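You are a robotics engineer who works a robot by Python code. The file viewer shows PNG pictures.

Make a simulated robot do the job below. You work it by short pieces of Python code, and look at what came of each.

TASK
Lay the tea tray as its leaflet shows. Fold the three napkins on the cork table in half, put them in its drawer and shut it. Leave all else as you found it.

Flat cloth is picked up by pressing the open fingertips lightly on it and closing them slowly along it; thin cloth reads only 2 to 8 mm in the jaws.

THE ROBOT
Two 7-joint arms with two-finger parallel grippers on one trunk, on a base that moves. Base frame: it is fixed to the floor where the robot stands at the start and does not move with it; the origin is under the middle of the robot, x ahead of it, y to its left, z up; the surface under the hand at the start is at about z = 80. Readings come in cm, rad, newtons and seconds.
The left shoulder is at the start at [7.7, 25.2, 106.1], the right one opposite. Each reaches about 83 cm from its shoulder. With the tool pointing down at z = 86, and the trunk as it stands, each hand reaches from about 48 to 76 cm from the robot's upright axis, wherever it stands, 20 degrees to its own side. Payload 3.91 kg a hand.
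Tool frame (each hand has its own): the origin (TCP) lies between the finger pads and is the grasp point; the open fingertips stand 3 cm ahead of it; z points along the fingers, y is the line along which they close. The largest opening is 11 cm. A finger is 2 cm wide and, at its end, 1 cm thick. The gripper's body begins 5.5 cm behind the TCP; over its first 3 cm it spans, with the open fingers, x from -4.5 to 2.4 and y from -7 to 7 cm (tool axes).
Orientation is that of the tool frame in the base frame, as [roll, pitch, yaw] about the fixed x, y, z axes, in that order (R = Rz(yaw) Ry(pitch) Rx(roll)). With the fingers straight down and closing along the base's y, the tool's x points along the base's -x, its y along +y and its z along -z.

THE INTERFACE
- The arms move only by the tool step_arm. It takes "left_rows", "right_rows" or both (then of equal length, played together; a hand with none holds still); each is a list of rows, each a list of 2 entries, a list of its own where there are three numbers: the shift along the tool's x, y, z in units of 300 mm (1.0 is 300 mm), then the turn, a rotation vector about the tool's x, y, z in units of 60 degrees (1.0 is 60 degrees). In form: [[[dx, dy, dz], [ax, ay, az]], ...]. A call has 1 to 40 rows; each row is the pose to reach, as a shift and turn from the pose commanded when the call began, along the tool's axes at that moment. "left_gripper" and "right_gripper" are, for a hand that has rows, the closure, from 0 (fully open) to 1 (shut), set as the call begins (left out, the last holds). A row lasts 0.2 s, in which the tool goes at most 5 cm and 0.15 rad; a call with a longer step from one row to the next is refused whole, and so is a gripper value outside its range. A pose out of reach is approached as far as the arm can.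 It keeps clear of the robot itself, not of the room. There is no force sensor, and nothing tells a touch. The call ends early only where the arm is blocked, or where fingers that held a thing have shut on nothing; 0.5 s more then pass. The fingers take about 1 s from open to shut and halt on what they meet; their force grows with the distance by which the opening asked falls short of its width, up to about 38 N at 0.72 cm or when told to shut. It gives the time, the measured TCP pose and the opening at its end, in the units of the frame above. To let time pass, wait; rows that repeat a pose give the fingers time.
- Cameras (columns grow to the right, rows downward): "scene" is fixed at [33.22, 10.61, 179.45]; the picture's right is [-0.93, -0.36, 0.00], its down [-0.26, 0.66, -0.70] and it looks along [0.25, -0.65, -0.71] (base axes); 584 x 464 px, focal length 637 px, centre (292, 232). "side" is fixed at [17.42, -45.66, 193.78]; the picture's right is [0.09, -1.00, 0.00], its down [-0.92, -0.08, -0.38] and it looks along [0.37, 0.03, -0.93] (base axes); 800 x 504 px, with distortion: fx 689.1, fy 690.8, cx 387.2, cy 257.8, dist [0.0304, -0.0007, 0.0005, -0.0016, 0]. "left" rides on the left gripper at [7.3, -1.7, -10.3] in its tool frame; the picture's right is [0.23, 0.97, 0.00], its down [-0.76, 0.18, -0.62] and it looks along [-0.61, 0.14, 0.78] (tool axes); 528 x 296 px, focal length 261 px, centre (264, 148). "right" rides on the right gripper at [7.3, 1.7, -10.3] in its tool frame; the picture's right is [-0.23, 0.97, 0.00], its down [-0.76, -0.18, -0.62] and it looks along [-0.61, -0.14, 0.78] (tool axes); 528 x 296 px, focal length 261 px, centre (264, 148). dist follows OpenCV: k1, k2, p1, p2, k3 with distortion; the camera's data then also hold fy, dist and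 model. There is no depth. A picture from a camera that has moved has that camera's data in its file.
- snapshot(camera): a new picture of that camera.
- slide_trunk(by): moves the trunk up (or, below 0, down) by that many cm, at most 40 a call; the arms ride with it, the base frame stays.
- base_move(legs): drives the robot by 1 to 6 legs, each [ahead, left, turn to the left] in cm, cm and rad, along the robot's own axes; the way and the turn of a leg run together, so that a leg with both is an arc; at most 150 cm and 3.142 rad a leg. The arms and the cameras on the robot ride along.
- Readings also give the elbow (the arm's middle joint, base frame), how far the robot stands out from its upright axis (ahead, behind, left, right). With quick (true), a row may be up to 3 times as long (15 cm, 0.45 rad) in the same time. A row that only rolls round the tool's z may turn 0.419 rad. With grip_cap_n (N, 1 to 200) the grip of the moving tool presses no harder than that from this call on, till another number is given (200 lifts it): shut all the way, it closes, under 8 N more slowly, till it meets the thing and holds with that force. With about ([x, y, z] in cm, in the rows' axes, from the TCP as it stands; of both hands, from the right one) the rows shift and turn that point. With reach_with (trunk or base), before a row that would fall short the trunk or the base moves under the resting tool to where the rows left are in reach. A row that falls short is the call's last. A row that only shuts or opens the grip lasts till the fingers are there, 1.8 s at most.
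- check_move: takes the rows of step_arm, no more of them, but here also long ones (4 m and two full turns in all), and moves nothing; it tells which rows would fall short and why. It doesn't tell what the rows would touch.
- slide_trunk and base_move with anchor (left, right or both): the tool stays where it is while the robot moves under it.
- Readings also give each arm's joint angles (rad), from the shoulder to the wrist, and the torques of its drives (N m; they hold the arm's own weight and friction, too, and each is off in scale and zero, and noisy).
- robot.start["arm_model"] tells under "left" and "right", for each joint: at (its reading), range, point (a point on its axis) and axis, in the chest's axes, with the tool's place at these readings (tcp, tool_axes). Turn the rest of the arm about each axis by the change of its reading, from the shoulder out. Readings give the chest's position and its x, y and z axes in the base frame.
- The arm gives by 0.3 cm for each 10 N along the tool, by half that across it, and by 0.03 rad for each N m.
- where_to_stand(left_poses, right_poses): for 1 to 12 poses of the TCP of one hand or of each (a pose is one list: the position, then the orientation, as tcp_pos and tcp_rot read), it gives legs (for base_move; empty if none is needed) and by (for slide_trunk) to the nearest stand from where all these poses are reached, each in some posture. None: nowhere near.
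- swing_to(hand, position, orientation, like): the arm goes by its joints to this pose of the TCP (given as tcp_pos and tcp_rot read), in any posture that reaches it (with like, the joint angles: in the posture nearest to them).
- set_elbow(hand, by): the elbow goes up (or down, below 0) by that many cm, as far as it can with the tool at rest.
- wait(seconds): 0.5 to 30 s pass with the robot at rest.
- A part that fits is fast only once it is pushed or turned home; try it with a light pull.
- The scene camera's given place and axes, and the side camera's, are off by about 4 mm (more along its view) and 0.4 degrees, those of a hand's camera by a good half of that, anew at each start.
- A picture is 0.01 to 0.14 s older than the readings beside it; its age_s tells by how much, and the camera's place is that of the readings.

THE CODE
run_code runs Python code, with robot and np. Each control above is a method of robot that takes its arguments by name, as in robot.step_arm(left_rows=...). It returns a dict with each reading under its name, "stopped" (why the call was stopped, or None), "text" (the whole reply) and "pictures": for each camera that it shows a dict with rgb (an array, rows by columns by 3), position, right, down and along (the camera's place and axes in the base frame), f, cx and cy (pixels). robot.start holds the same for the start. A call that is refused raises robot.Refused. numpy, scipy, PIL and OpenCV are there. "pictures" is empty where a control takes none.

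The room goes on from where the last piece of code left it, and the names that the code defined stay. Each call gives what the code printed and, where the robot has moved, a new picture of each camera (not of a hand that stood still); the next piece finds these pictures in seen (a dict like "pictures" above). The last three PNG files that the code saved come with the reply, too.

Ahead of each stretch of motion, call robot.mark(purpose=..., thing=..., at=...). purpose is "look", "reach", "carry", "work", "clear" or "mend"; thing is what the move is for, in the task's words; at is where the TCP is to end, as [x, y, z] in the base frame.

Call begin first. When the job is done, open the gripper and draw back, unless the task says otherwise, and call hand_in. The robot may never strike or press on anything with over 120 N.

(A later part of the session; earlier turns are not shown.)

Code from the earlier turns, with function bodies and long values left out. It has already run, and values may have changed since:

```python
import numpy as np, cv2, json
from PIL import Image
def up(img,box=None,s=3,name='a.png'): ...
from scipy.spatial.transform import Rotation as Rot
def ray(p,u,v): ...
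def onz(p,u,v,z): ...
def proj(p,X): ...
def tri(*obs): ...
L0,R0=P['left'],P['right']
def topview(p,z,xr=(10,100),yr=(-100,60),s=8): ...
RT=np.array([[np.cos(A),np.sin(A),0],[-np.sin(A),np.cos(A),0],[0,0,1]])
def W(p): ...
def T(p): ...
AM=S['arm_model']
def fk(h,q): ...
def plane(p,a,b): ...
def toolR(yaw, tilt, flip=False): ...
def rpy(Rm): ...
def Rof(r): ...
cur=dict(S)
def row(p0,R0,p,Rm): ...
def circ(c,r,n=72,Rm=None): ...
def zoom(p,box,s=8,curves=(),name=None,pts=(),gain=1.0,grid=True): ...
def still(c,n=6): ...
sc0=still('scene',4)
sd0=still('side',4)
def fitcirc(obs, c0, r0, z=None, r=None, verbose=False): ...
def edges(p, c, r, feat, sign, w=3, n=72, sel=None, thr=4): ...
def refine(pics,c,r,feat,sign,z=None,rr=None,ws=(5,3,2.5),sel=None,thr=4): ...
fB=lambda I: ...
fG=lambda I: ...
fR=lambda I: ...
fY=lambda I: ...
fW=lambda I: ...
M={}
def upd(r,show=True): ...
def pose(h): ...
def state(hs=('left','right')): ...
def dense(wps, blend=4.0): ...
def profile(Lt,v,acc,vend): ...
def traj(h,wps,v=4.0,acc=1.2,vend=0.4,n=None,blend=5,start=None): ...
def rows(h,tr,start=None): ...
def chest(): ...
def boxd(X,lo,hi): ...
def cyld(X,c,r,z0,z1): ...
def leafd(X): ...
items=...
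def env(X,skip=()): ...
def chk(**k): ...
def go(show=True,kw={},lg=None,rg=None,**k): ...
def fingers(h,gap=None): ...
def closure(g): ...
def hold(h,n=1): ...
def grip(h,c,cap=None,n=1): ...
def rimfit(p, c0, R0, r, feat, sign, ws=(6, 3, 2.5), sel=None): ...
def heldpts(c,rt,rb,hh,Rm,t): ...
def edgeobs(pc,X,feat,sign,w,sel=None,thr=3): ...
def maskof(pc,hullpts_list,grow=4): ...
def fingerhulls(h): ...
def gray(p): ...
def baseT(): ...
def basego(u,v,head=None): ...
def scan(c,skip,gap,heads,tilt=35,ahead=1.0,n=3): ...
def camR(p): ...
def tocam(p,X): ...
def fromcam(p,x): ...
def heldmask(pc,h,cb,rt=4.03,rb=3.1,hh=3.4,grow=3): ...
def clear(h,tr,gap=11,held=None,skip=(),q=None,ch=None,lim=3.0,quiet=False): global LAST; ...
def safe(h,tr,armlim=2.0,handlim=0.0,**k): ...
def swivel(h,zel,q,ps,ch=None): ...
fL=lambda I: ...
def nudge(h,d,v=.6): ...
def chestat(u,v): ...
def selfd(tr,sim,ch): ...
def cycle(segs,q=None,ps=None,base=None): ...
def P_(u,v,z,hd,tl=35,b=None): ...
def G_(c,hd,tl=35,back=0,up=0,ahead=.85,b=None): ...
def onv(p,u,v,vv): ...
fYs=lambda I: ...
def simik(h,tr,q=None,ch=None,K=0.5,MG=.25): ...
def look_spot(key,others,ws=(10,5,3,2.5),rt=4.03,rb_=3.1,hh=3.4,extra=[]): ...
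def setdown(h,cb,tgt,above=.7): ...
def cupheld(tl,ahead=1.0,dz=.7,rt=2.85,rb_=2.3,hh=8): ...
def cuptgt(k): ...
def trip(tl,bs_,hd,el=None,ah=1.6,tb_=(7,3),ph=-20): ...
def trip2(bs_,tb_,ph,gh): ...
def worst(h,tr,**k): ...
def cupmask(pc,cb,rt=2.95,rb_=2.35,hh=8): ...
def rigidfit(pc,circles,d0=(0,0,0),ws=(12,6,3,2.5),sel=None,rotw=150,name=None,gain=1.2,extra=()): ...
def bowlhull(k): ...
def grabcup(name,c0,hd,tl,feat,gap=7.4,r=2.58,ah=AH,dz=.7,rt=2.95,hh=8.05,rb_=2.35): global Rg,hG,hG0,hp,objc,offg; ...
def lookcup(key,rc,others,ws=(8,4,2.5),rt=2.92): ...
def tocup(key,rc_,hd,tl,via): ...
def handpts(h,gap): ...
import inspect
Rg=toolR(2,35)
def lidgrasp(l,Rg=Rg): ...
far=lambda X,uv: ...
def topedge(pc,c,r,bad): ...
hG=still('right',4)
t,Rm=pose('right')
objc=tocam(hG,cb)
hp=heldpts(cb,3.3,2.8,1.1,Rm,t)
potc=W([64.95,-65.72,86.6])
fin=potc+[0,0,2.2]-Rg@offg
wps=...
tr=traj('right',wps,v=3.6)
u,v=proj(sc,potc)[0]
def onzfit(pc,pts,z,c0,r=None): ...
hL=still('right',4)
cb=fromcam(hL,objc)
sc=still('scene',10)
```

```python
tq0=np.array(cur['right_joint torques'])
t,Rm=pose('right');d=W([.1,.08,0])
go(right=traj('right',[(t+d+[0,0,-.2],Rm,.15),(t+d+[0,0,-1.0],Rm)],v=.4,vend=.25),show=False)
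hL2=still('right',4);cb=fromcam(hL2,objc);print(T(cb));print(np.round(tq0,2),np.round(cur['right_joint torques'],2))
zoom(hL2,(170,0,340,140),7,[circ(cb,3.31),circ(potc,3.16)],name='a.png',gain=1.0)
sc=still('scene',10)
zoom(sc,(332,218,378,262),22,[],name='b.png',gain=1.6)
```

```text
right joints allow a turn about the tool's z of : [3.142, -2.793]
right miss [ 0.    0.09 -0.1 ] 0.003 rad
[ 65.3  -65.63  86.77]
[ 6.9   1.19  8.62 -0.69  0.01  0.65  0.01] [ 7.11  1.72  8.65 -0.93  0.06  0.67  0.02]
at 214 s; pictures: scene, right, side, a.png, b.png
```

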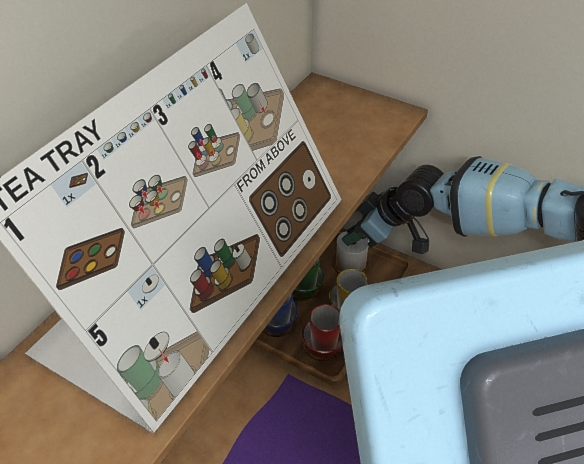

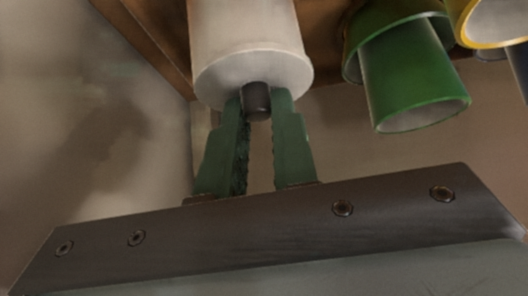

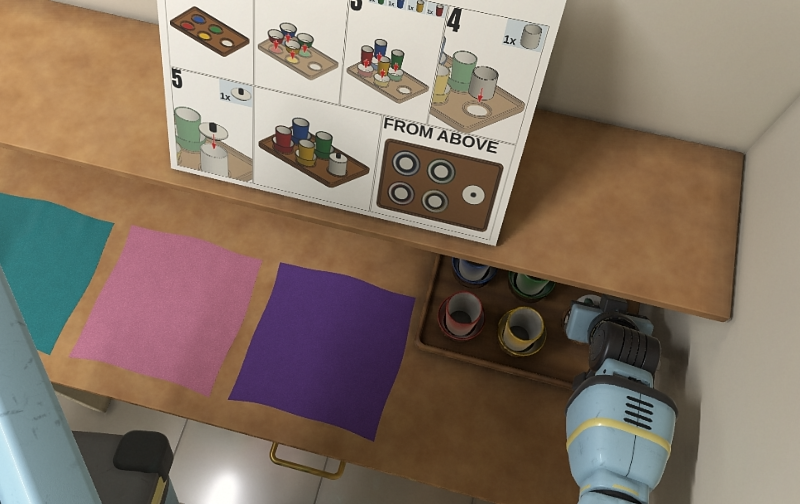

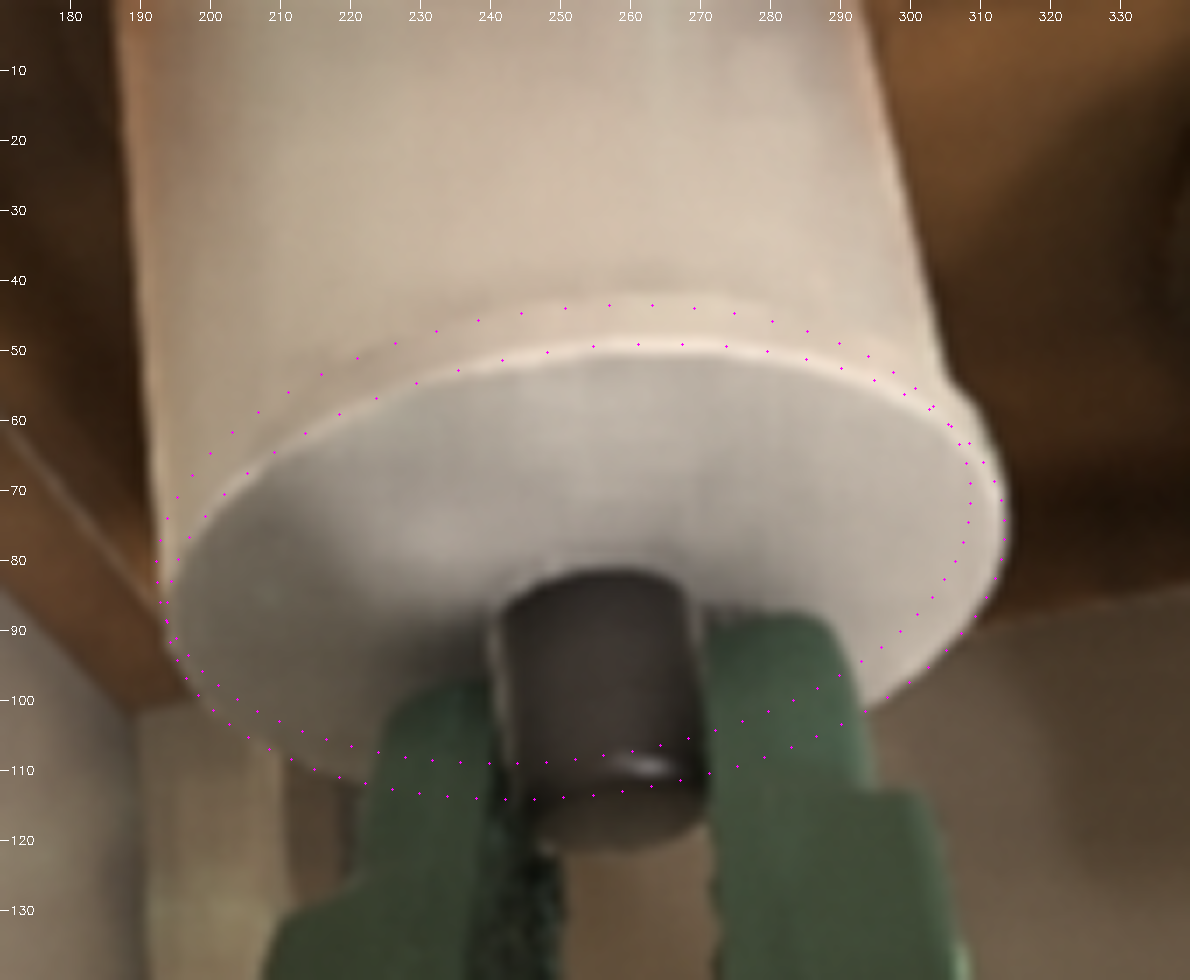

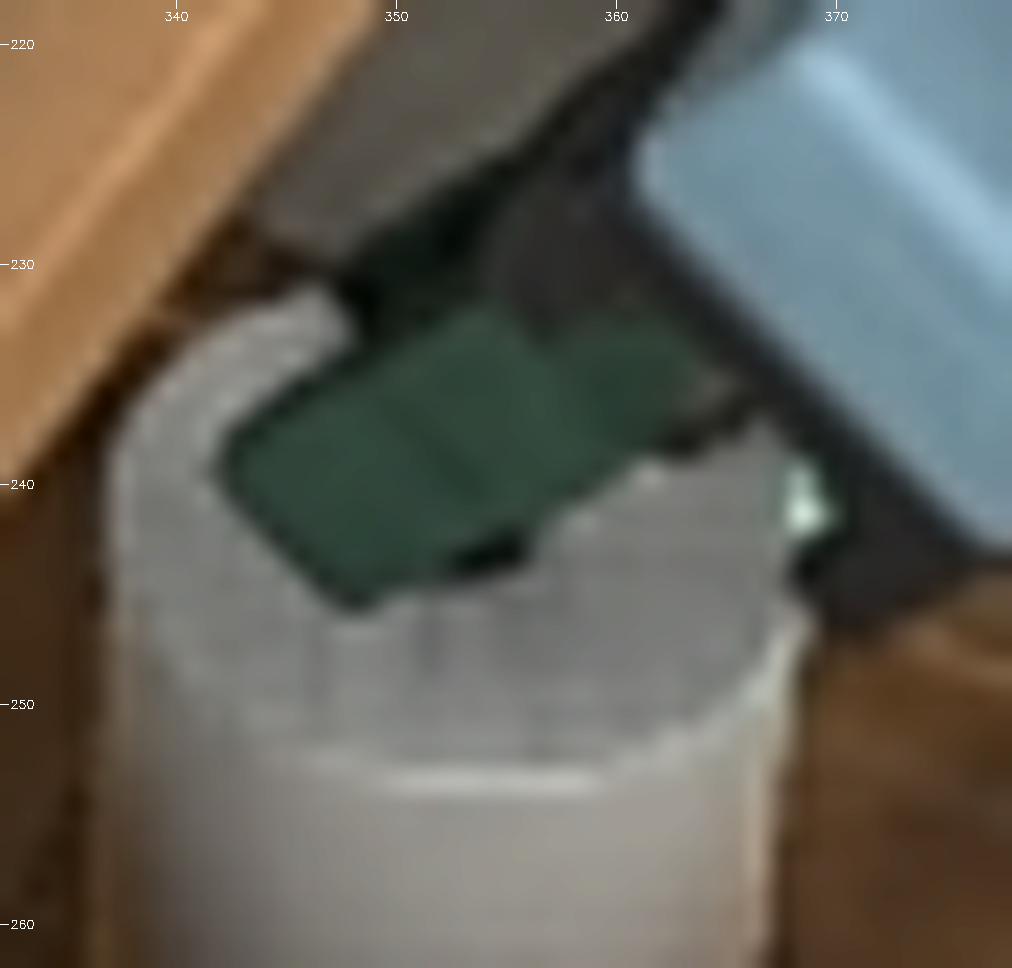

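```python
t,Rm=pose('right')
robot.mark(purpose='clear',thing='lid',at=(t-Rm[:,2]*5).tolist())
grip('right',closure(4.5))
hL3=still('right',4)
print('shift',cv2.phaseCorrelate(gray(hL2)[35:82,185:320],gray(hL3)[35:82,185:320]))
zoom(hL3,(170,0,340,140),7,[circ(cb,3.31)],name='a.png',gain=1.0)
sc=still('scene',10);sd=still('side',10)
zoom(sc,(332,218,378,262),22,[],name='b.png',gain=1.6)
zoom(sd,(200,380,440,504),5,[],name='c.png',gain=1.2)
items['t pot']=(T(potc)[:2],3.3,80.4,87);items['t knob']=(T(potc)[:2]+[.2,0],.8,80.4,88.7)
```

```text
gap 4.44 None
shift ((0.2639016187710581, -0.634247147131294), 0.6371871465518151)
at 215 s; pictures: scene, right, side, a.png, b.png, c.png
```

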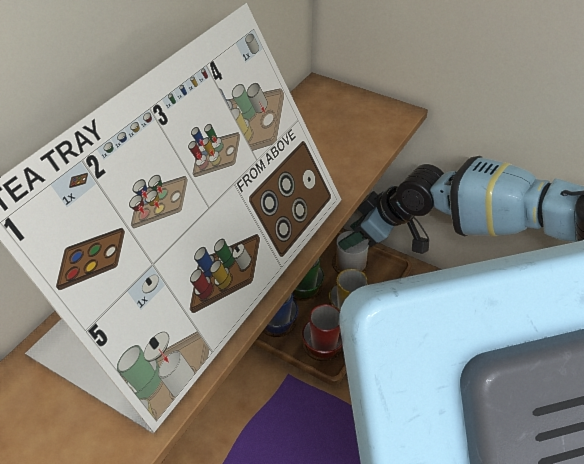

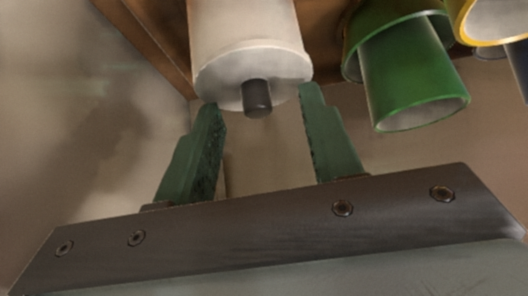

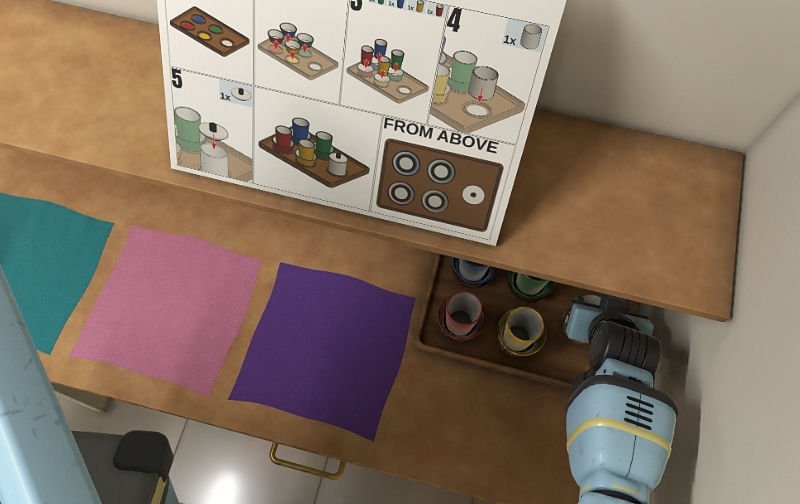

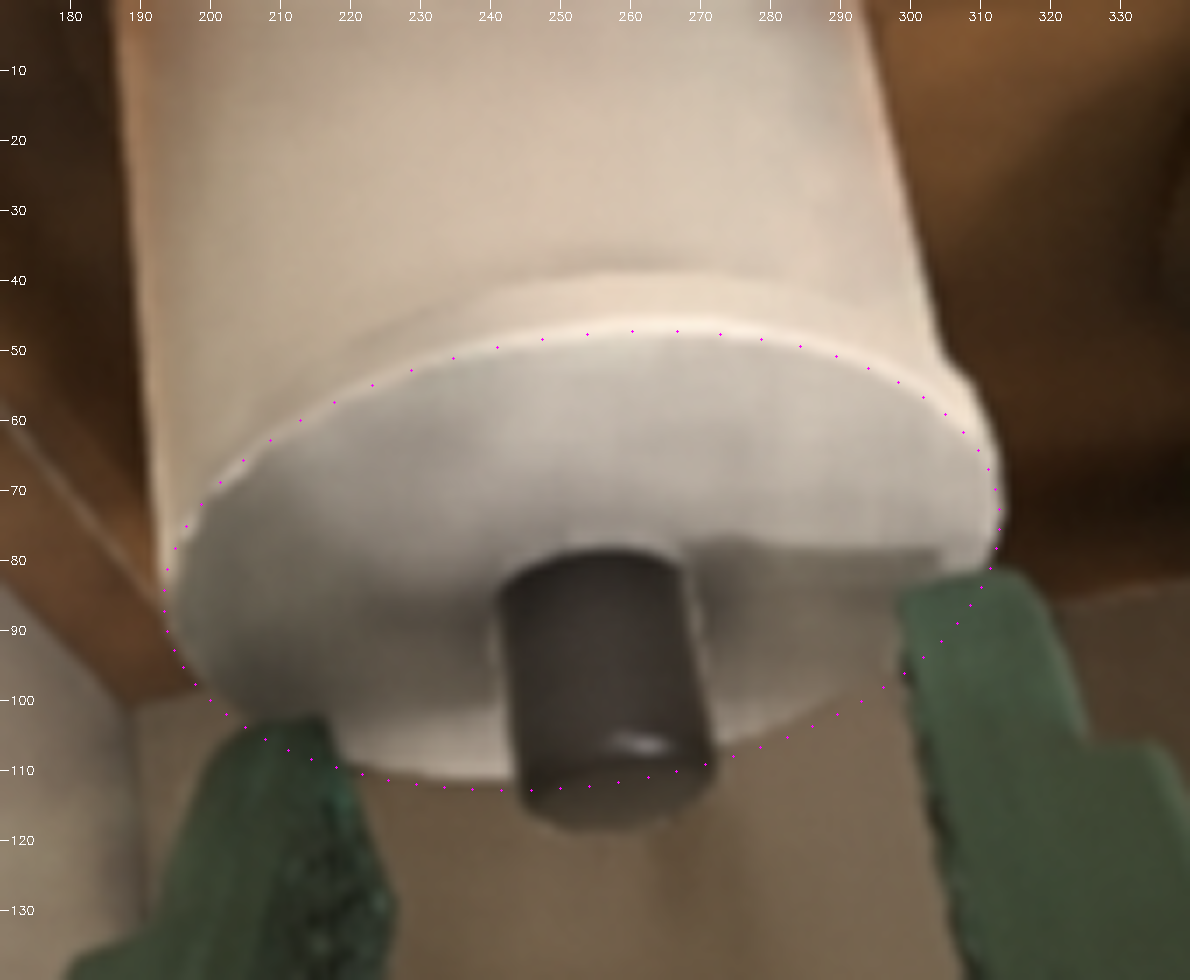

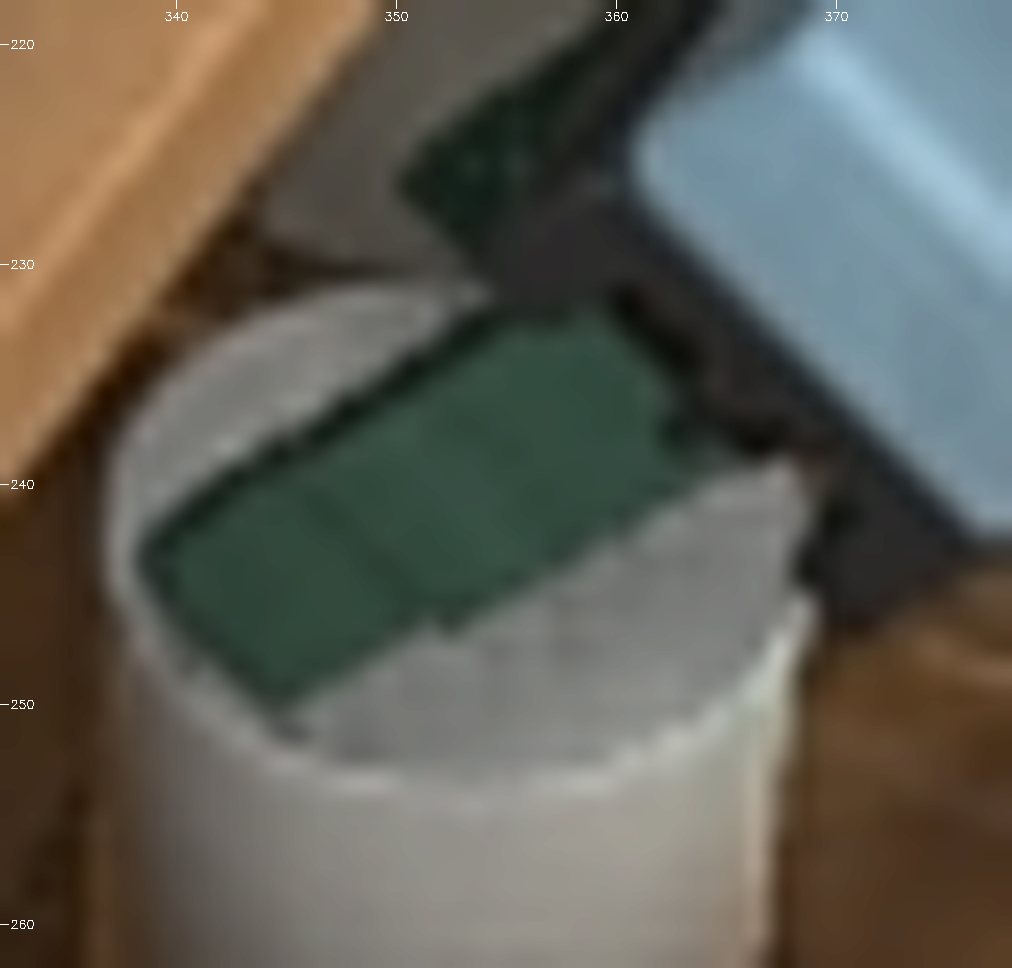

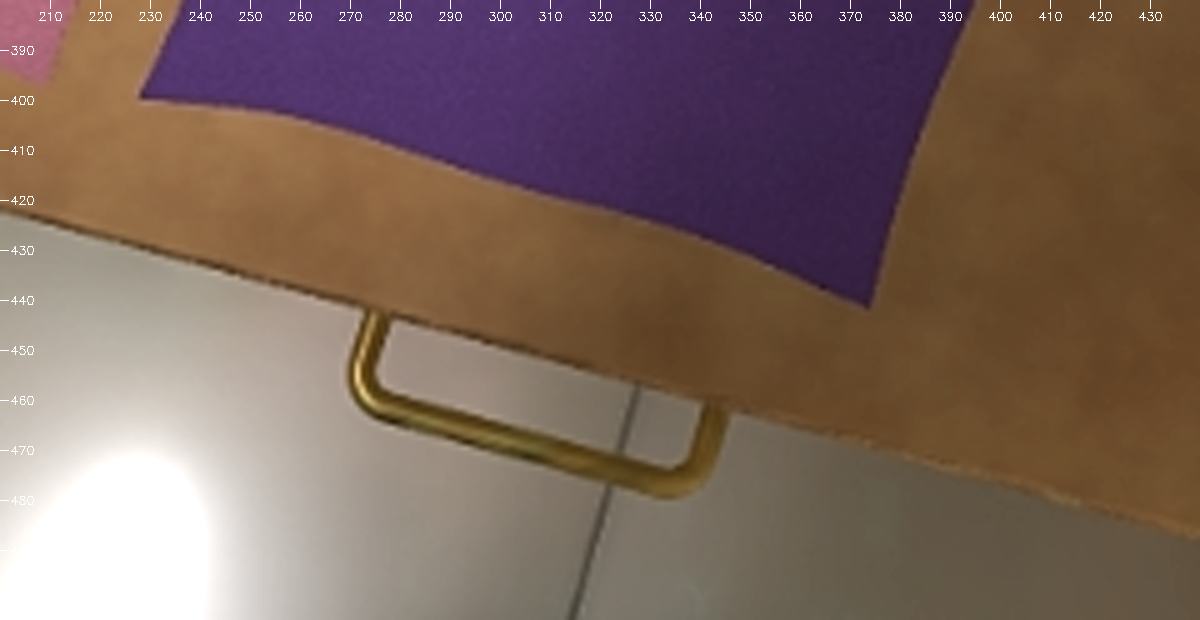

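```python
ims=[cv2.resize(sc0['rgb'],None,fx=1.5,fy=1.5),cv2.resize(sd0['rgb'],None,fx=1.5,fy=1.5)]
Image.fromarray(ims[0]).save('a.png');Image.fromarray(ims[1]).save('b.png')
Lp=still('left',3)
Image.fromarray(np.vstack([np.hstack([L0['rgb'],robot.start['pictures']['right']['rgb']]),np.hstack([Lp['rgb'],hL3['rgb']])])).save('c.png')
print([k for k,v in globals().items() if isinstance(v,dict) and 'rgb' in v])
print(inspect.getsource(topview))
for z in [79.8,76,73,70]:
    print(z,[T(onz(sd,*p,z)) for p in [(272,456),(278,461),(305,468),(333,476.5),(340,473),(276,442),(343,460)]])
```

```text
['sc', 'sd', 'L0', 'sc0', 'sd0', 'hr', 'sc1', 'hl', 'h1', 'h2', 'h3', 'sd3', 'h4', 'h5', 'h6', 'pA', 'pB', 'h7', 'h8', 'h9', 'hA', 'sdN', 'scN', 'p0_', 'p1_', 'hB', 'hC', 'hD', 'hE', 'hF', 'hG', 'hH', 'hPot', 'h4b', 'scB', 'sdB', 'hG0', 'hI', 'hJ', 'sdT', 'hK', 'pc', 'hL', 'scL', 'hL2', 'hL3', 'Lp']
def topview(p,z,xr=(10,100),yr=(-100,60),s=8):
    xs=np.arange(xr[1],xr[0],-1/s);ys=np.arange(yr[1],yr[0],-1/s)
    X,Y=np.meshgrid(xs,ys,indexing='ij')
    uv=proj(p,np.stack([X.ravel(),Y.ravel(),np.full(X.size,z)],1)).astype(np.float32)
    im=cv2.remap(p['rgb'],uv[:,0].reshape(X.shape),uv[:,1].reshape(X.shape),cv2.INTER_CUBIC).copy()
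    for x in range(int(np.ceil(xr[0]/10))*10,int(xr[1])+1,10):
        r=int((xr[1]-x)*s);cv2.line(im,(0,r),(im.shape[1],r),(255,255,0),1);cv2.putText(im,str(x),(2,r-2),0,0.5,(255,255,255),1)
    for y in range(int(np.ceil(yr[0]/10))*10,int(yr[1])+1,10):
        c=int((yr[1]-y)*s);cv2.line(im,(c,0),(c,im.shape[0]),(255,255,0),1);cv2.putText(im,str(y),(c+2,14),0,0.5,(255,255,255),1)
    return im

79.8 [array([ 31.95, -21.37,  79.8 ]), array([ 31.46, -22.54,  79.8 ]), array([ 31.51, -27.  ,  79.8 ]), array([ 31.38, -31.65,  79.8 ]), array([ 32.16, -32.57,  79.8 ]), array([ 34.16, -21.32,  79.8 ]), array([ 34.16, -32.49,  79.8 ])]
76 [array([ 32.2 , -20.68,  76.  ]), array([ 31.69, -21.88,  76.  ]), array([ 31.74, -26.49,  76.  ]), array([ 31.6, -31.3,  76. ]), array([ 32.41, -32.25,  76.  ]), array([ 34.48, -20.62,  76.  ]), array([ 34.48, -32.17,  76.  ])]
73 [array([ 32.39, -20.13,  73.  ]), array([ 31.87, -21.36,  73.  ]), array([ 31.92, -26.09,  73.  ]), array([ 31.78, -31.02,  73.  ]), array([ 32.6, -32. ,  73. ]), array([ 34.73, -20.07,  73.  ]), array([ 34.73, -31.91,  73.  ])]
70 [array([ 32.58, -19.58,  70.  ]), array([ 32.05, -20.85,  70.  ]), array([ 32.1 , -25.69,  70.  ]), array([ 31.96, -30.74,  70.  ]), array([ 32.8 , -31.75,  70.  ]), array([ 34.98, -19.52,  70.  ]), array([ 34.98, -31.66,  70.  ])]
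at 215 s; pictures: a.png, b.png, c.png
```

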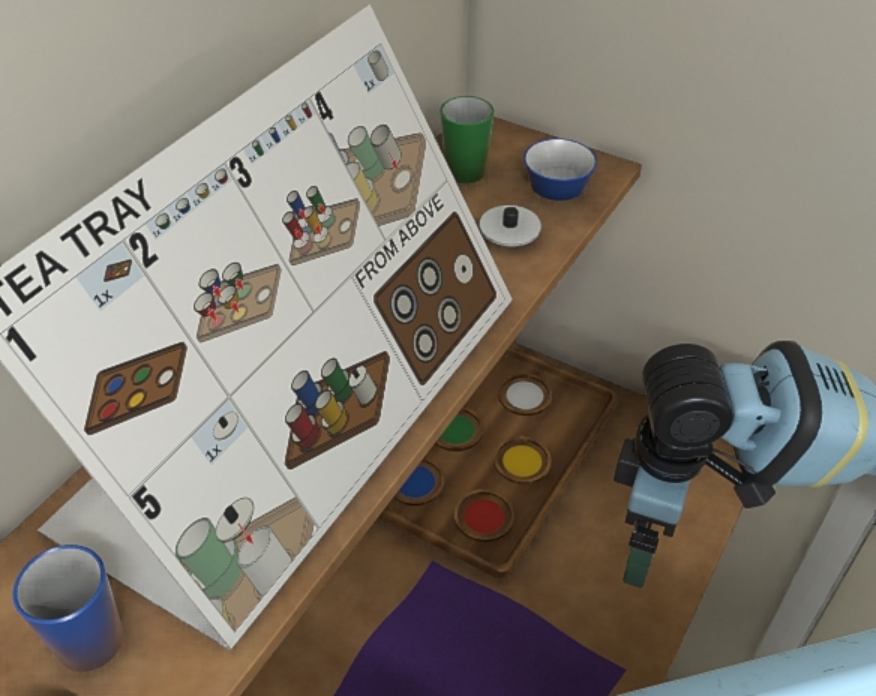

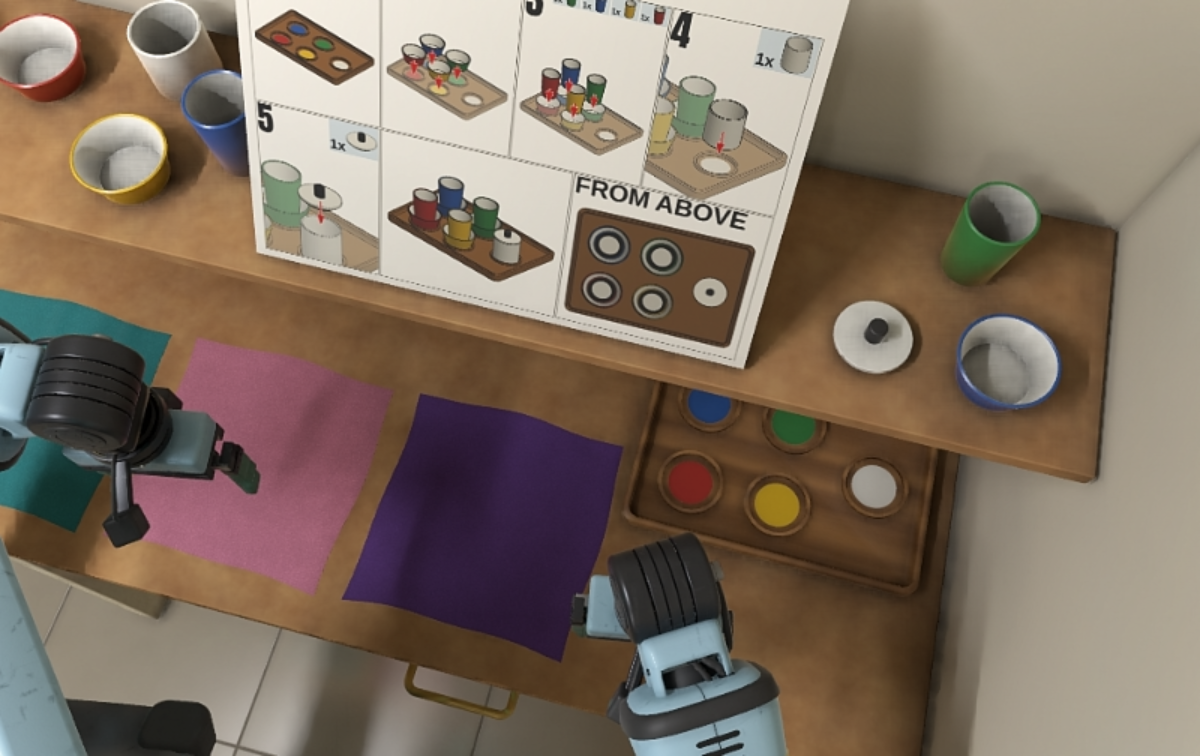

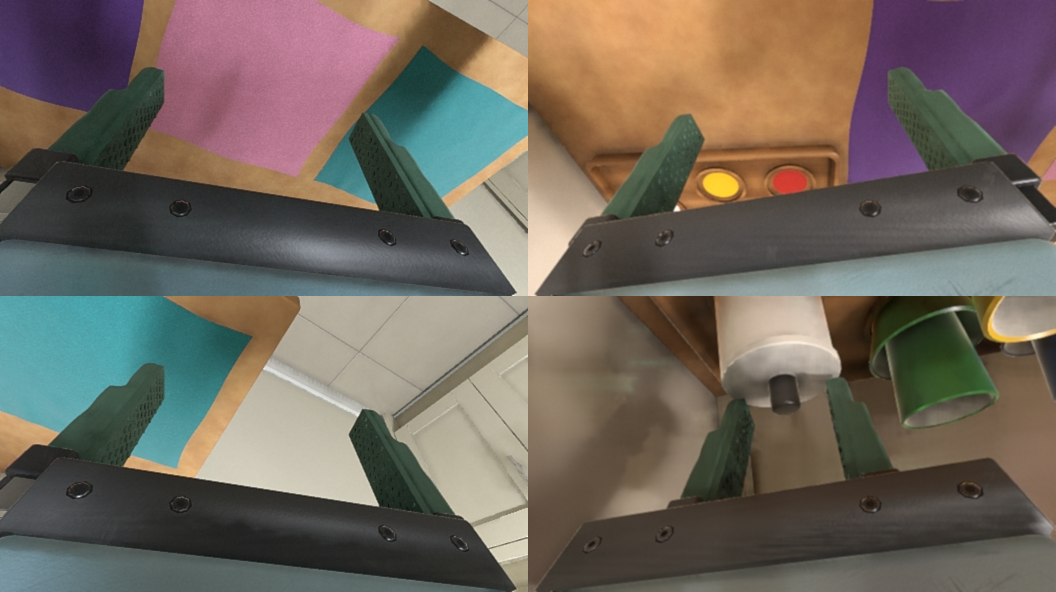

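```python
def chestm(u,v,head,dz):
    x=np.interp(dz,[-20,-10,0,10.3],[8.7,7.6,6.0,3.9]);bow=np.interp(dz,[-20,-10,0,10.3],[46,39.5,32.3,23.7])
    Rz=RT@Rot.from_euler('z',head,degrees=True).as_matrix()
    return W([u,v,0])+Rz@[x,0,107.2+dz],Rz@Rot.from_euler('y',bow,degrees=True).as_matrix()
def napR(h,th=0,yaw=0,tl=0):
    # fingers close along u; camera outside; th: lean of the fingers toward +u
    return RT@Rot.from_euler('z',yaw,degrees=True).as_matrix()@Rot.from_euler('y',-th,degrees=True).as_matrix()@RT.T@toolR(90 if h=='right' else -90,tl)
for h in['right','left']:
    t_,Rt,pts,ax=fk(h,AM[h]['at']);print(h,np.round(pts,1).tolist(),t_)
q=np.array(cur['right_joint angles'])
for j4 in [0.035,.3,.6,1,1.5,2,2.5]:
    q[3]=j4;t_,Rt,pts,ax=fk('right',q);print(j4,np.linalg.norm(pts[5]-pts[1]),np.linalg.norm(t_-pts[5]))
qR0=np.array(cur['right_joint angles']);qL0=np.array(cur['left_joint angles'])
for dz in[10,0,-10]:
    ch=chestm(0,0,0,dz);print('trunk',dz)
    st=(W([55,-35,90]),toolR(0,20));q=simik('right',[st]*6,qR0,ch)[-1][0]
    tr=traj('right',[(W([58,-10,82.6]),napR('right'))],start=st);q=simik('right',tr,q,ch)[-1][0];ps=tr[-1]
    for u,z,th in[(62,82.6,0),(66,82.6,0),(70,82.6,0),(73,82.6,0),(76,82.6,0),(60,96,0),(52,85,0),(45,76,10),(39,72,20),(34,72,20)]:
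        tr=traj('right',[(W([u,-10,z]),napR('right',th))],start=ps);s=simik('right',tr,q,ch);q=s[-1][0];ps=tr[-1];print('  ',u,z,th,'err %.1f'%s[-1][2],q,T(s[-1][1]))
```

```text
right [[2.0, -18.2, 0.0], [2.0, -25.2, 0.0], [0.6, -35.0, -1.1], [-0.8, -58.5, -1.3], [5.8, -57.7, 6.6], [18.5, -50.2, 21.3], [21.4, -50.2, 16.7]] [ 28.62 -50.29   5.25]
left [[2.0, 18.2, 0.0], [2.0, 25.2, 0.0], [8.4, 25.8, 7.7], [23.1, 24.2, 25.9], [24.7, 14.6, 29.3], [24.0, -6.1, 31.6], [26.9, -6.1, 27.0]] [34.18 -6.13 15.61]
0.035 64.08821723519176 19.002731038630717
0.3 64.17189527452216 19.00273103863071
0.6 62.91187533165601 19.0027310386307
1 59.04737603797347 19.002731038630717
1.5 50.941140647181506 19.002731038630706
2 39.68096739212098 19.00273103863072
2.5 25.983942456856376 19.002731038630714
trunk 10
   62 82.6 0 err 0.0 [ 1.83  0.17 -1.79  0.92  1.59 -1.28 -0.81] [ 38.52 -28.04 110.34]
   66 82.6 0 err 0.0 [ 1.78 -0.04 -1.74  0.42  1.64 -1.32 -1.1 ] [ 38.12 -20.89 109.13]
   70 82.6 0 err 3.1 [ 1.76 -0.2  -1.72  0.05  1.67 -1.32 -1.31] [ 37.7  -18.67 108.95]
   73 82.6 0 err 5.9 [ 1.78 -0.1  -1.73  0.25  1.66 -1.3  -1.22] [ 36.96 -15.92 108.74]
   76 82.6 0 err 8.5 [ 1.76 -0.18 -1.72  0.05  1.68 -1.3  -1.33] [ 37.86 -19.31 109.11]
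   60 96 0 err 50.2 [ 1.77 -0.4  -1.72  0.03  1.66 -1.75 -2.7 ] [ 34.46  -9.47 109.56]
   52 85 0 err 60.3 [ 1.52 -0.4  -1.65  0.03  1.7  -1.69 -3.  ] [ 31.94  -9.45 102.81]
   45 76 10 err 59.6 [ 1.57 -0.4  -1.55  0.03  1.75 -1.63 -3.  ] [ 32.67  -9.44 104.34]
   39 72 20 err 61.9 [ 1.64 -0.4  -1.53  0.03  1.76 -1.62 -3.  ] [ 33.51  -9.44 106.41]
   34 72 20 err 63.1 [ 1.64 -0.4  -1.52  0.03  1.74 -1.61 -3.  ] [ 33.55  -9.44 106.52]
trunk 0
   62 82.6 0 err 0.0 [ 2.08  0.29 -1.63  1.18  1.55 -1.48 -0.68] [ 40.38 -31.87 104.29]
   66 82.6 0 err 0.0 [ 2.08  0.17 -1.62  0.88  1.57 -1.49 -0.85] [ 40.94 -27.84 104.11]
   70 82.6 0 err 0.0 [ 2.07 -0.14 -1.61  0.21  1.58 -1.5  -1.22] [ 40.16 -17.68 103.78]
   73 82.6 0 err 2.6 [ 2.06 -0.21 -1.6   0.04  1.59 -1.48 -1.32] [ 40.34 -18.51 103.82]
   76 82.6 0 err 5.4 [ 2.07 -0.1  -1.61  0.24  1.58 -1.46 -1.22] [ 39.64 -15.72 103.75]
   60 96 0 err 41.0 [ 2.17 -0.4  -1.68  0.03  1.51 -1.79 -2.46] [ 37.15  -9.46 106.82]
   52 85 0 err 58.4 [ 2.02 -0.4  -1.58  0.03  1.59 -1.61 -3.  ] [ 36.96  -9.44 102.75]
   45 76 10 err 62.5 [ 2.16 -0.4  -1.51  0.03  1.65 -1.55 -3.  ] [ 37.14  -9.45 106.98]
   39 72 20 err 70.0 [ 2.35 -0.4  -1.5   0.03  1.66 -1.61 -3.  ] [ 36.46  -9.45 112.5 ]
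   34 72 20 err 73.7 [ 2.42 -0.4  -1.49  0.03  1.66 -1.66 -3.  ] [ 35.89  -9.45 114.67]
trunk -10
   62 82.6 0 err 0.0 [ 2.43  0.32 -1.68  1.26  1.74 -1.57 -0.64] [ 41.25 -32.85 101.08]
   66 82.6 0 err 0.0 [ 2.42  0.21 -1.7   0.99  1.76 -1.58 -0.8 ] [ 41.93 -29.31 100.91]
   70 82.6 0 err 0.0 [ 2.4   0.04 -1.74  0.59  1.79 -1.6  -1.03] [ 42.24 -23.42 100.13]
   73 82.6 0 err 1.6 [ 2.37 -0.16 -1.77  0.16  1.8  -1.63 -1.26] [ 41.98 -20.1   99.42]
   76 82.6 0 err 4.0 [ 2.38 -0.06 -1.78  0.36  1.82 -1.56 -1.17] [ 41.5  -17.34  98.63]
   60 96 0 err 0.0 [ 2.69  0.29 -1.7   1.19  1.96 -1.72 -0.67] [ 39.01 -31.91 109.31]
   52 85 0 err 0.0 [ 2.53  0.48 -1.67  1.73  1.81 -1.56 -0.34] [ 39.   -38.   103.74]
   45 76 10 err 0.0 [ 2.44  0.55 -1.81  2.14  1.45 -1.37  0.03] [ 38.65 -40.14 100.65]
   39 72 20 err 0.0 [ 2.38  0.5  -1.92  2.41  1.09 -1.43  0.41] [ 39.57 -38.75  98.59]
   34 72 20 err 1.6 [ 2.36  0.44 -1.92  2.51  1.06 -1.51  0.59] [ 40.38 -36.88  97.95]
at 215 s; pictures: none, as the robot has not moved
```

```python
def simseq(h,segs,q=None,ps=None,st=None,verbose=True):
    # st=(u,v,head,dz)
    q=np.array(cur[h+'_joint angles']) if q is None else q;ps=ps or pose(h)
    ch=chest() if st is None else chestm(*st)
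    for s in segs:
        if s[0]=='base':
            c2=chestm(*s[1]);D=c2[1]@ch[1].T
            y=np.arctan2(D[1,0],D[0,0]);Dz=Rot.from_euler('z',y).as_matrix()
            sh0=ch[0];p=c2[0]+Dz@(ps[0]-ch[0]);ps=(p,Dz@ps[1]);ch=c2;q=simik(h,[ps]*4,q,ch)[-1][0];print('  base',s[1],'hand at',T(p));continue
        nm,wps,kw=s;tr=traj(h,wps,start=ps);sim=clear(h,tr,q=q,ch=ch,quiet=True,**kw);Q=np.array([x[0] for x in sim])
        print('  %-8s n%d arm %.1f hand %.1f self %.1f err %.1f J4 %.2f..%.2f J6 %.2f..%.2f'%(nm,len(tr),LAST['arm'],LAST['hand'],selfd(tr,sim,ch),LAST['err'],Q[:,3].min(),Q[:,3].max(),Q[:,5].min(),Q[:,5].max()),Q[-1],T(sim[-1][1]))
        q=sim[-1][0];ps=tr[-1]
    return q,ps
t,Rm=pose('right')
for bs in[(-26,-8,0,0),(-28,-14,0,0),(-30,-20,0,0)]:
  for yw,th in[(20,75),(30,75)]:
    print(bs,yw,th)
    Rh=napR('right',th,yw);H=W([31.8,-26.2,73.5])
    simseq('right',[('out',[(t-Rm[:,2]*4,Rm,2),(W([54,-60,95]),toolR(10,35),5),(W([48,-38,95]),napR('right',35,15))],dict(gap=4.5)),('base',bs),
      ('pre',[(H-Rh[:,2]*9,Rh)],dict(gap=4.5)),('grasp',[(H-Rh[:,2]*1.3,Rh)],dict(gap=4.5)),('pull',[(H-Rh[:,2]*1.3+W([-27,0,0]),Rh)],dict(gap=1))])
simseq('left',[('wait',[(W([46,27,99]),napR('left',0,9.5,15))],dict(gap=11)),('base',(-28,-14,0,0))])
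```

```text
(-26, -8, 0, 0) 20 75
  out      n21 arm 3.7 hand 1.0 self 17.5 err 1.7 J4 1.41..2.51 J6 -0.91..-0.65 [ 1.78  1.82 -1.67  2.51  0.89 -0.91 -0.72] [ 16.82 -62.68 117.61]
  base (-26, -8, 0, 0) hand at [ 11.36 -47.09  84.58]
  pre      n10 arm 3.5 hand 6.8 self 9.0 err 1.8 J4 2.16..2.51 J6 -0.90..-0.80 [ 1.54  1.07 -1.82  2.16 -0.71 -0.9   0.34] [ -3.29 -60.96  95.18]
  grasp    n5 arm 9.1 hand -0.2 self 9.6 err 0.0 J4 1.91..2.13 J6 -0.89..-0.81 [ 1.59  0.89 -1.78  1.91 -0.64 -0.81  0.37] [  1.21 -57.17  93.45]
  pull     n11 arm 8.9 hand 1.2 self -1.6 err 0.0 J4 1.94..2.44 J6 -1.33..-0.83 [ 1.16  1.08 -2.04  2.44 -1.19 -1.33  0.24] [ -9.3  -61.21  90.3 ]
(-26, -8, 0, 0) 30 75
  out      n21 arm 3.7 hand 1.0 self 17.5 err 1.7 J4 1.41..2.51 J6 -0.91..-0.65 [ 1.78  1.82 -1.67  2.51  0.89 -0.91 -0.72] [ 16.82 -62.68 117.61]
  base (-26, -8, 0, 0) hand at [ 11.36 -47.09  84.58]
  pre      n11 arm 3.5 hand 6.3 self 13.3 err 1.5 J4 2.09..2.51 J6 -0.87..-0.59 [ 1.52  1.16 -1.74  2.09 -0.89 -0.59  0.47] [ -5.45 -62.46  96.39]
  grasp    n5 arm 8.1 hand -0.2 self 13.7 err 0.0 J4 1.86..2.06 J6 -0.59..-0.55 [ 1.56  0.94 -1.72  1.86 -0.81 -0.55  0.46] [ -0.14 -58.4   93.84]
  pull     n11 arm 6.9 hand 1.2 self 0.4 err 0.0 J4 1.89..2.42 J6 -1.05..-0.57 [ 1.15  1.2  -1.97  2.42 -1.27 -1.05  0.31] [-11.26 -63.22  93.28]
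(-28, -14, 0, 0) 20 75
  out      n21 arm 3.7 hand 1.0 self 17.5 err 1.7 J4 1.41..2.51 J6 -0.91..-0.65 [ 1.78  1.82 -1.67  2.51  0.89 -0.91 -0.72] [ 16.82 -62.68 117.61]
  base (-28, -14, 0, 0) hand at [  9.36 -53.09  84.58]
  pre      n11 arm -2.5 hand 6.8 self 7.3 err 2.2 J4 2.10..2.51 J6 -0.99..-0.86 [ 1.54  0.88 -1.76  2.1  -0.59 -0.99  0.22] [ -1.23 -62.98  92.46]
  grasp    n5 arm 7.7 hand -0.2 self 8.7 err 0.0 J4 1.83..2.07 J6 -0.97..-0.87 [ 1.58  0.72 -1.73  1.83 -0.54 -0.87  0.27] [  2.35 -58.83  91.38]
  pull     n11 arm 7.7 hand 1.2 self -4.3 err 0.0 J4 1.86..2.40 J6 -1.43..-0.89 [ 1.18  0.85 -1.98  2.4  -1.03 -1.43  0.1 ] [ -7.41 -62.32  85.75]
(-28, -14, 0, 0) 30 75
  out      n21 arm 3.7 hand 1.0 self 17.5 err 1.7 J4 1.41..2.51 J6 -0.91..-0.65 [ 1.78  1.82 -1.67  2.51  0.89 -0.91 -0.72] [ 16.82 -62.68 117.61]
  base (-28, -14, 0, 0) hand at [  9.36 -53.09  84.58]
  pre      n11 arm -2.5 hand 6.3 self 10.7 err 1.6 J4 2.05..2.51 J6 -0.88..-0.67 [ 1.51  0.98 -1.69  2.05 -0.68 -0.67  0.27] [ -3.52 -65.18  93.52]
  grasp    n5 arm 5.5 hand -0.2 self 11.9 err 0.0 J4 1.79..2.02 J6 -0.66..-0.60 [ 1.54  0.78 -1.67  1.79 -0.64 -0.6   0.29] [  0.95 -60.44  91.53]
  pull     n11 arm 4.8 hand 1.2 self -3.8 err 0.0 J4 1.83..2.41 J6 -1.12..-0.62 [ 1.14  0.98 -1.89  2.41 -1.07 -1.12  0.12] [ -9.77 -65.31  88.14]
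(-30, -20, 0, 0) 20 75
  out      n21 arm 3.7 hand 1.0 self 17.5 err 1.7 J4 1.41..2.51 J6 -0.91..-0.65 [ 1.78  1.82 -1.67  2.51  0.89 -0.91 -0.72] [ 16.82 -62.68 117.61]
  base (-30, -20, 0, 0) hand at [  7.36 -59.09  84.58]
  pre      n13 arm -8.5 hand 6.5 self 6.6 err 2.5 J4 2.01..2.51 J6 -1.08..-0.89 [ 1.55  0.69 -1.74  2.01 -0.5  -1.05  0.16] [  0.38 -64.11  90.51]
  grasp    n5 arm 6.5 hand -0.2 self 8.0 err 0.0 J4 1.71..1.97 J6 -1.03..-0.90 [ 1.58  0.54 -1.71  1.71 -0.47 -0.9   0.21] [  3.08 -59.75  90.  ]
  pull     n11 arm 7.3 hand 1.2 self -6.6 err 0.0 J4 1.74..2.32 J6 -1.52..-0.93 [ 1.23  0.62 -1.94  2.32 -0.89 -1.52  0.03] [ -5.52 -62.4   82.92]
(-30, -20, 0, 0) 30 75
  out      n21 arm 3.7 hand 1.0 self 17.5 err 1.7 J4 1.41..2.51 J6 -0.91..-0.65 [ 1.78  1.82 -1.67  2.51  0.89 -0.91 -0.72] [ 16.82 -62.68 117.61]
  base (-30, -20, 0, 0) hand at [  7.36 -59.09  84.58]
  pre      n13 arm -8.5 hand 6.3 self 9.1 err 1.9 J4 1.98..2.51 J6 -0.89..-0.75 [ 1.52  0.8  -1.67  1.98 -0.56 -0.75  0.15] [ -1.7  -66.92  91.31]
  grasp    n5 arm 3.9 hand -0.2 self 10.4 err 0.0 J4 1.69..1.94 J6 -0.73..-0.64 [ 1.55  0.61 -1.64  1.69 -0.54 -0.64  0.19] [  1.83 -61.67  89.95]
  pull     n11 arm 4.0 hand 1.2 self -6.6 err 0.0 J4 1.72..2.34 J6 -1.22..-0.67 [ 1.18  0.76 -1.85  2.34 -0.91 -1.22  0.  ] [ -7.93 -66.06  84.35]
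  wait     n18 arm 7.9 hand 7.4 self 19.9 err 0.0 J4 2.03..2.22 J6 -1.40..-1.32 [ 1.93  1.09 -1.49  2.03  1.72 -1.4  -0.64] [ 21.12  51.16 116.16]
  base (-28, -14, 0, 0) hand at [18.32 11.32 88.58]
at 215 s; pictures: none, as the robot has not moved
```

```python
outw=[(t-Rm[:,2]*4,Rm,2),(W([56,-60,95.5]),toolR(10,33),5),(W([54,-33,96]),napR('right',22,12))]
for bs in[(-30,-6,0,0),(-30,-6,0,2),(-29,-4,0,0)]:
  for yw,th in[(28,75)]:
    print(bs,yw,th)
    Rh=napR('right',th,yw);H=W([31.8,-26.2,73.5])
    simseq('right',[('out',outw,dict(gap=4.5)),('base',bs),
      ('pre',[(H-Rh[:,2]*9,Rh)],dict(gap=4.5)),('grasp',[(H-Rh[:,2]*1.3,Rh)],dict(gap=4.5)),('pull',[(H-Rh[:,2]*1.3+W([-27,0,0]),Rh)],dict(gap=1))])
lw=[(W([47,29,101]),napR('left',0,9.5,15))]
simseq('left',[('wait',lw,dict(gap=11)),('base',(-30,-6,0,0))])
trR=traj('right',outw);trL=traj('left',lw,n=len(trR));clear('right',trR,gap=4.5);clear('left',trL);chk(right=trR,left=trL)
```

```text
(-30, -6, 0, 0) 28 75
  out      n20 arm 3.7 hand 1.1 self 18.0 err 0.0 J4 1.41..2.32 J6 -1.26..-0.65 [ 1.91  1.42 -1.61  2.32  1.18 -1.26 -0.65] [ 29.78 -59.95 116.11]
  base (-30, -6, 0, 0) hand at [ 14.11 -41.17  85.58]
  pre      n12 arm 6.5 hand 6.4 self 16.0 err 0.0 J4 1.98..2.34 J6 -1.23..-0.43 [ 1.26  1.12 -1.35  1.98 -0.77 -0.43  0.31] [-10.87 -59.88  93.38]
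  grasp    n5 arm 8.4 hand -0.2 self 17.0 err 0.0 J4 1.73..1.95 J6 -0.43..-0.38 [ 1.35  0.91 -1.38  1.73 -0.7  -0.38  0.26] [ -5.7  -55.6   90.47]
  pull     n11 arm 8.2 hand 1.2 self 2.2 err 0.0 J4 1.77..2.38 J6 -0.87..-0.40 [ 0.86  1.25 -1.52  2.38 -1.19 -0.87  0.32] [-18.3  -61.88  93.53]
(-30, -6, 0, 2) 28 75
  out      n20 arm 3.7 hand 1.1 self 18.0 err 0.0 J4 1.41..2.32 J6 -1.26..-0.65 [ 1.91  1.42 -1.61  2.32  1.18 -1.26 -0.65] [ 29.78 -59.95 116.11]
  base (-30, -6, 0, 2) hand at [ 13.7  -41.17  87.58]
  pre      n12 arm 6.5 hand 6.4 self 16.1 err 0.0 J4 1.91..2.33 J6 -1.23..-0.41 [ 1.18  1.08 -1.33  1.91 -0.86 -0.41  0.38] [-11.14 -59.2   94.06]
  grasp    n5 arm 8.4 hand -0.2 self 17.0 err 0.0 J4 1.66..1.88 J6 -0.41..-0.35 [ 1.28  0.87 -1.35  1.66 -0.81 -0.35  0.34] [ -6.17 -54.71  91.14]
  pull     n11 arm 8.8 hand 1.2 self 2.8 err 0.0 J4 1.70..2.31 J6 -0.85..-0.37 [ 0.8   1.21 -1.49  2.31 -1.23 -0.85  0.36] [-18.7  -61.34  94.32]
(-29, -4, 0, 0) 28 75
  out      n20 arm 3.7 hand 1.1 self 18.0 err 0.0 J4 1.41..2.32 J6 -1.26..-0.65 [ 1.91  1.42 -1.61  2.32  1.18 -1.26 -0.65] [ 29.78 -59.95 116.11]
  base (-29, -4, 0, 0) hand at [ 15.11 -39.17  85.58]
  pre      n12 arm 8.4 hand 6.4 self 16.5 err 0.0 J4 1.99..2.34 J6 -1.23..-0.41 [ 1.23  1.18 -1.35  1.99 -0.87 -0.41  0.43] [-11.23 -58.84  94.46]
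  grasp    n5 arm 8.4 hand -0.2 self 17.8 err 0.0 J4 1.76..1.96 J6 -0.40..-0.36 [ 1.34  0.96 -1.38  1.76 -0.78 -0.36  0.35] [ -5.96 -54.87  91.24]
  pull     n11 arm 9.4 hand 1.2 self 4.0 err 0.0 J4 1.79..2.38 J6 -0.86..-0.38 [ 0.85  1.32 -1.54  2.38 -1.28 -0.86  0.42] [-18.11 -60.72  95.51]
  wait     n18 arm 7.3 hand 5.3 self 21.5 err 0.0 J4 1.97..2.21 J6 -1.45..-1.34 [ 1.96  1.1  -1.47  1.97  1.76 -1.45 -0.71] [ 20.84  51.29 116.75]
  base (-30, -6, 0, 0) hand at [17.64 21.13 90.58]
right 20 rows; arm 3.7 hand 1.1; {'t pot': (1.1, 0, 'finger'), 't knob': (1.1, 0, 'finger')} q_end [ 1.91  1.42 -1.61  2.32  1.18 -1.26 -0.65] elbT [ 29.78 -59.95 116.11] err 0.0
left 20 rows; arm 7.3 hand 5.3; {} q_end [ 1.96  1.1  -1.47  1.97  1.76 -1.45 -0.71] elbT [ 20.84  51.29 116.75] err 0.0
check: every row is in reach
at 215 s; pictures: scene, side
```

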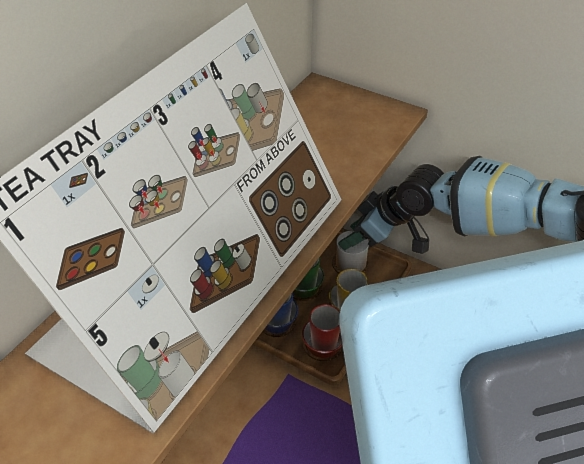

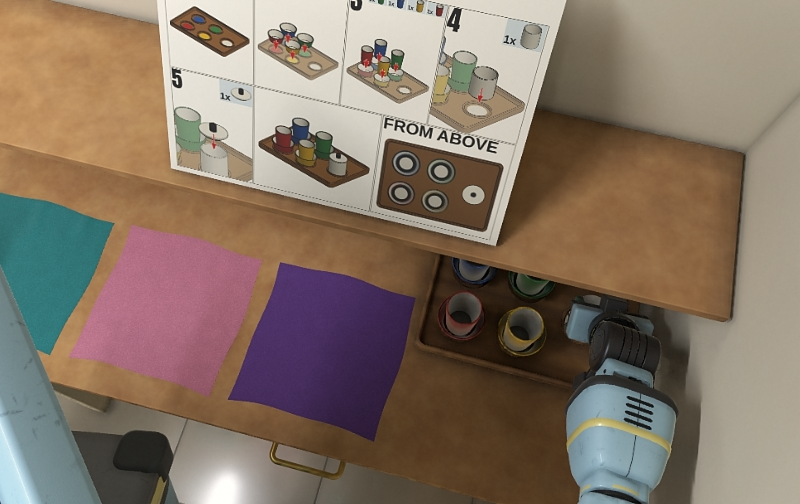

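```python
safe('right',trR,gap=4.5,armlim=3,handlim=.5);safe('left',trL,armlim=3,handlim=2)
robot.mark(purpose='clear',thing='lid',at=trR[-1][0].tolist())
go(right=trR,left=trL,lg=closure(5.0))
scT=still('scene',4);sdT=still('side',4);nR=still('right',3);nL=still('left',3)
zoom(scT,(250,200,420,390),6,[],name='a.png',gain=1.4)
Image.fromarray(cv2.resize(np.vstack([nL['rgb'],nR['rgb']]),None,fx=2,fy=2,interpolation=cv2.INTER_CUBIC)).save('b.png')
```

```text
right 20 rows; arm 3.7 hand 1.1; {'t pot': (1.1, 0, 'finger'), 't knob': (1.1, 0, 'finger')} q_end [ 1.91  1.42 -1.61  2.32  1.18 -1.26 -0.65] elbT [ 29.78 -59.95 116.11] err 0.0
left 20 rows; arm 7.3 hand 5.3; {} q_end [ 1.96  1.1  -1.47  1.97  1.76 -1.45 -0.71] elbT [ 20.84  51.29 116.75] err 0.0
   left joints allow a turn about the tool's z of : [2.269, -3.665]
   right joints allow a turn about the tool's z of : [3.665, -2.269]
right miss [ 0.   -0.05 -0.17] 0.001 rad
left miss [ 0.03 -0.05  0.02] 0.004 rad
right T [ 54.   -33.05  95.83] tilt 22.0 yaw(y-axis) 102.0 gap 4.44 q [ 1.87  1.42 -1.57  2.32  1.18 -1.26 -0.65] elbowT [ 29.79 -59.95 115.8 ]
left T [ 47.03  28.95 101.02] tilt 15.0 yaw(y-axis) -80.5 gap 5.02 q [ 1.94  1.1  -1.44  1.97  1.76 -1.47 -0.7 ] elbowT [ 21.02  51.21 116.42]
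baseT [ 6.66 -5.52] headT 9.5 chestT [ 10.55  -4.73 117.52] bow 23.7 [-42.8, 8.6] [51.0, 28.0, 60.0, 64.0] t 219.6
at 220 s; pictures: scene, right, left, side, a.png, b.png
```

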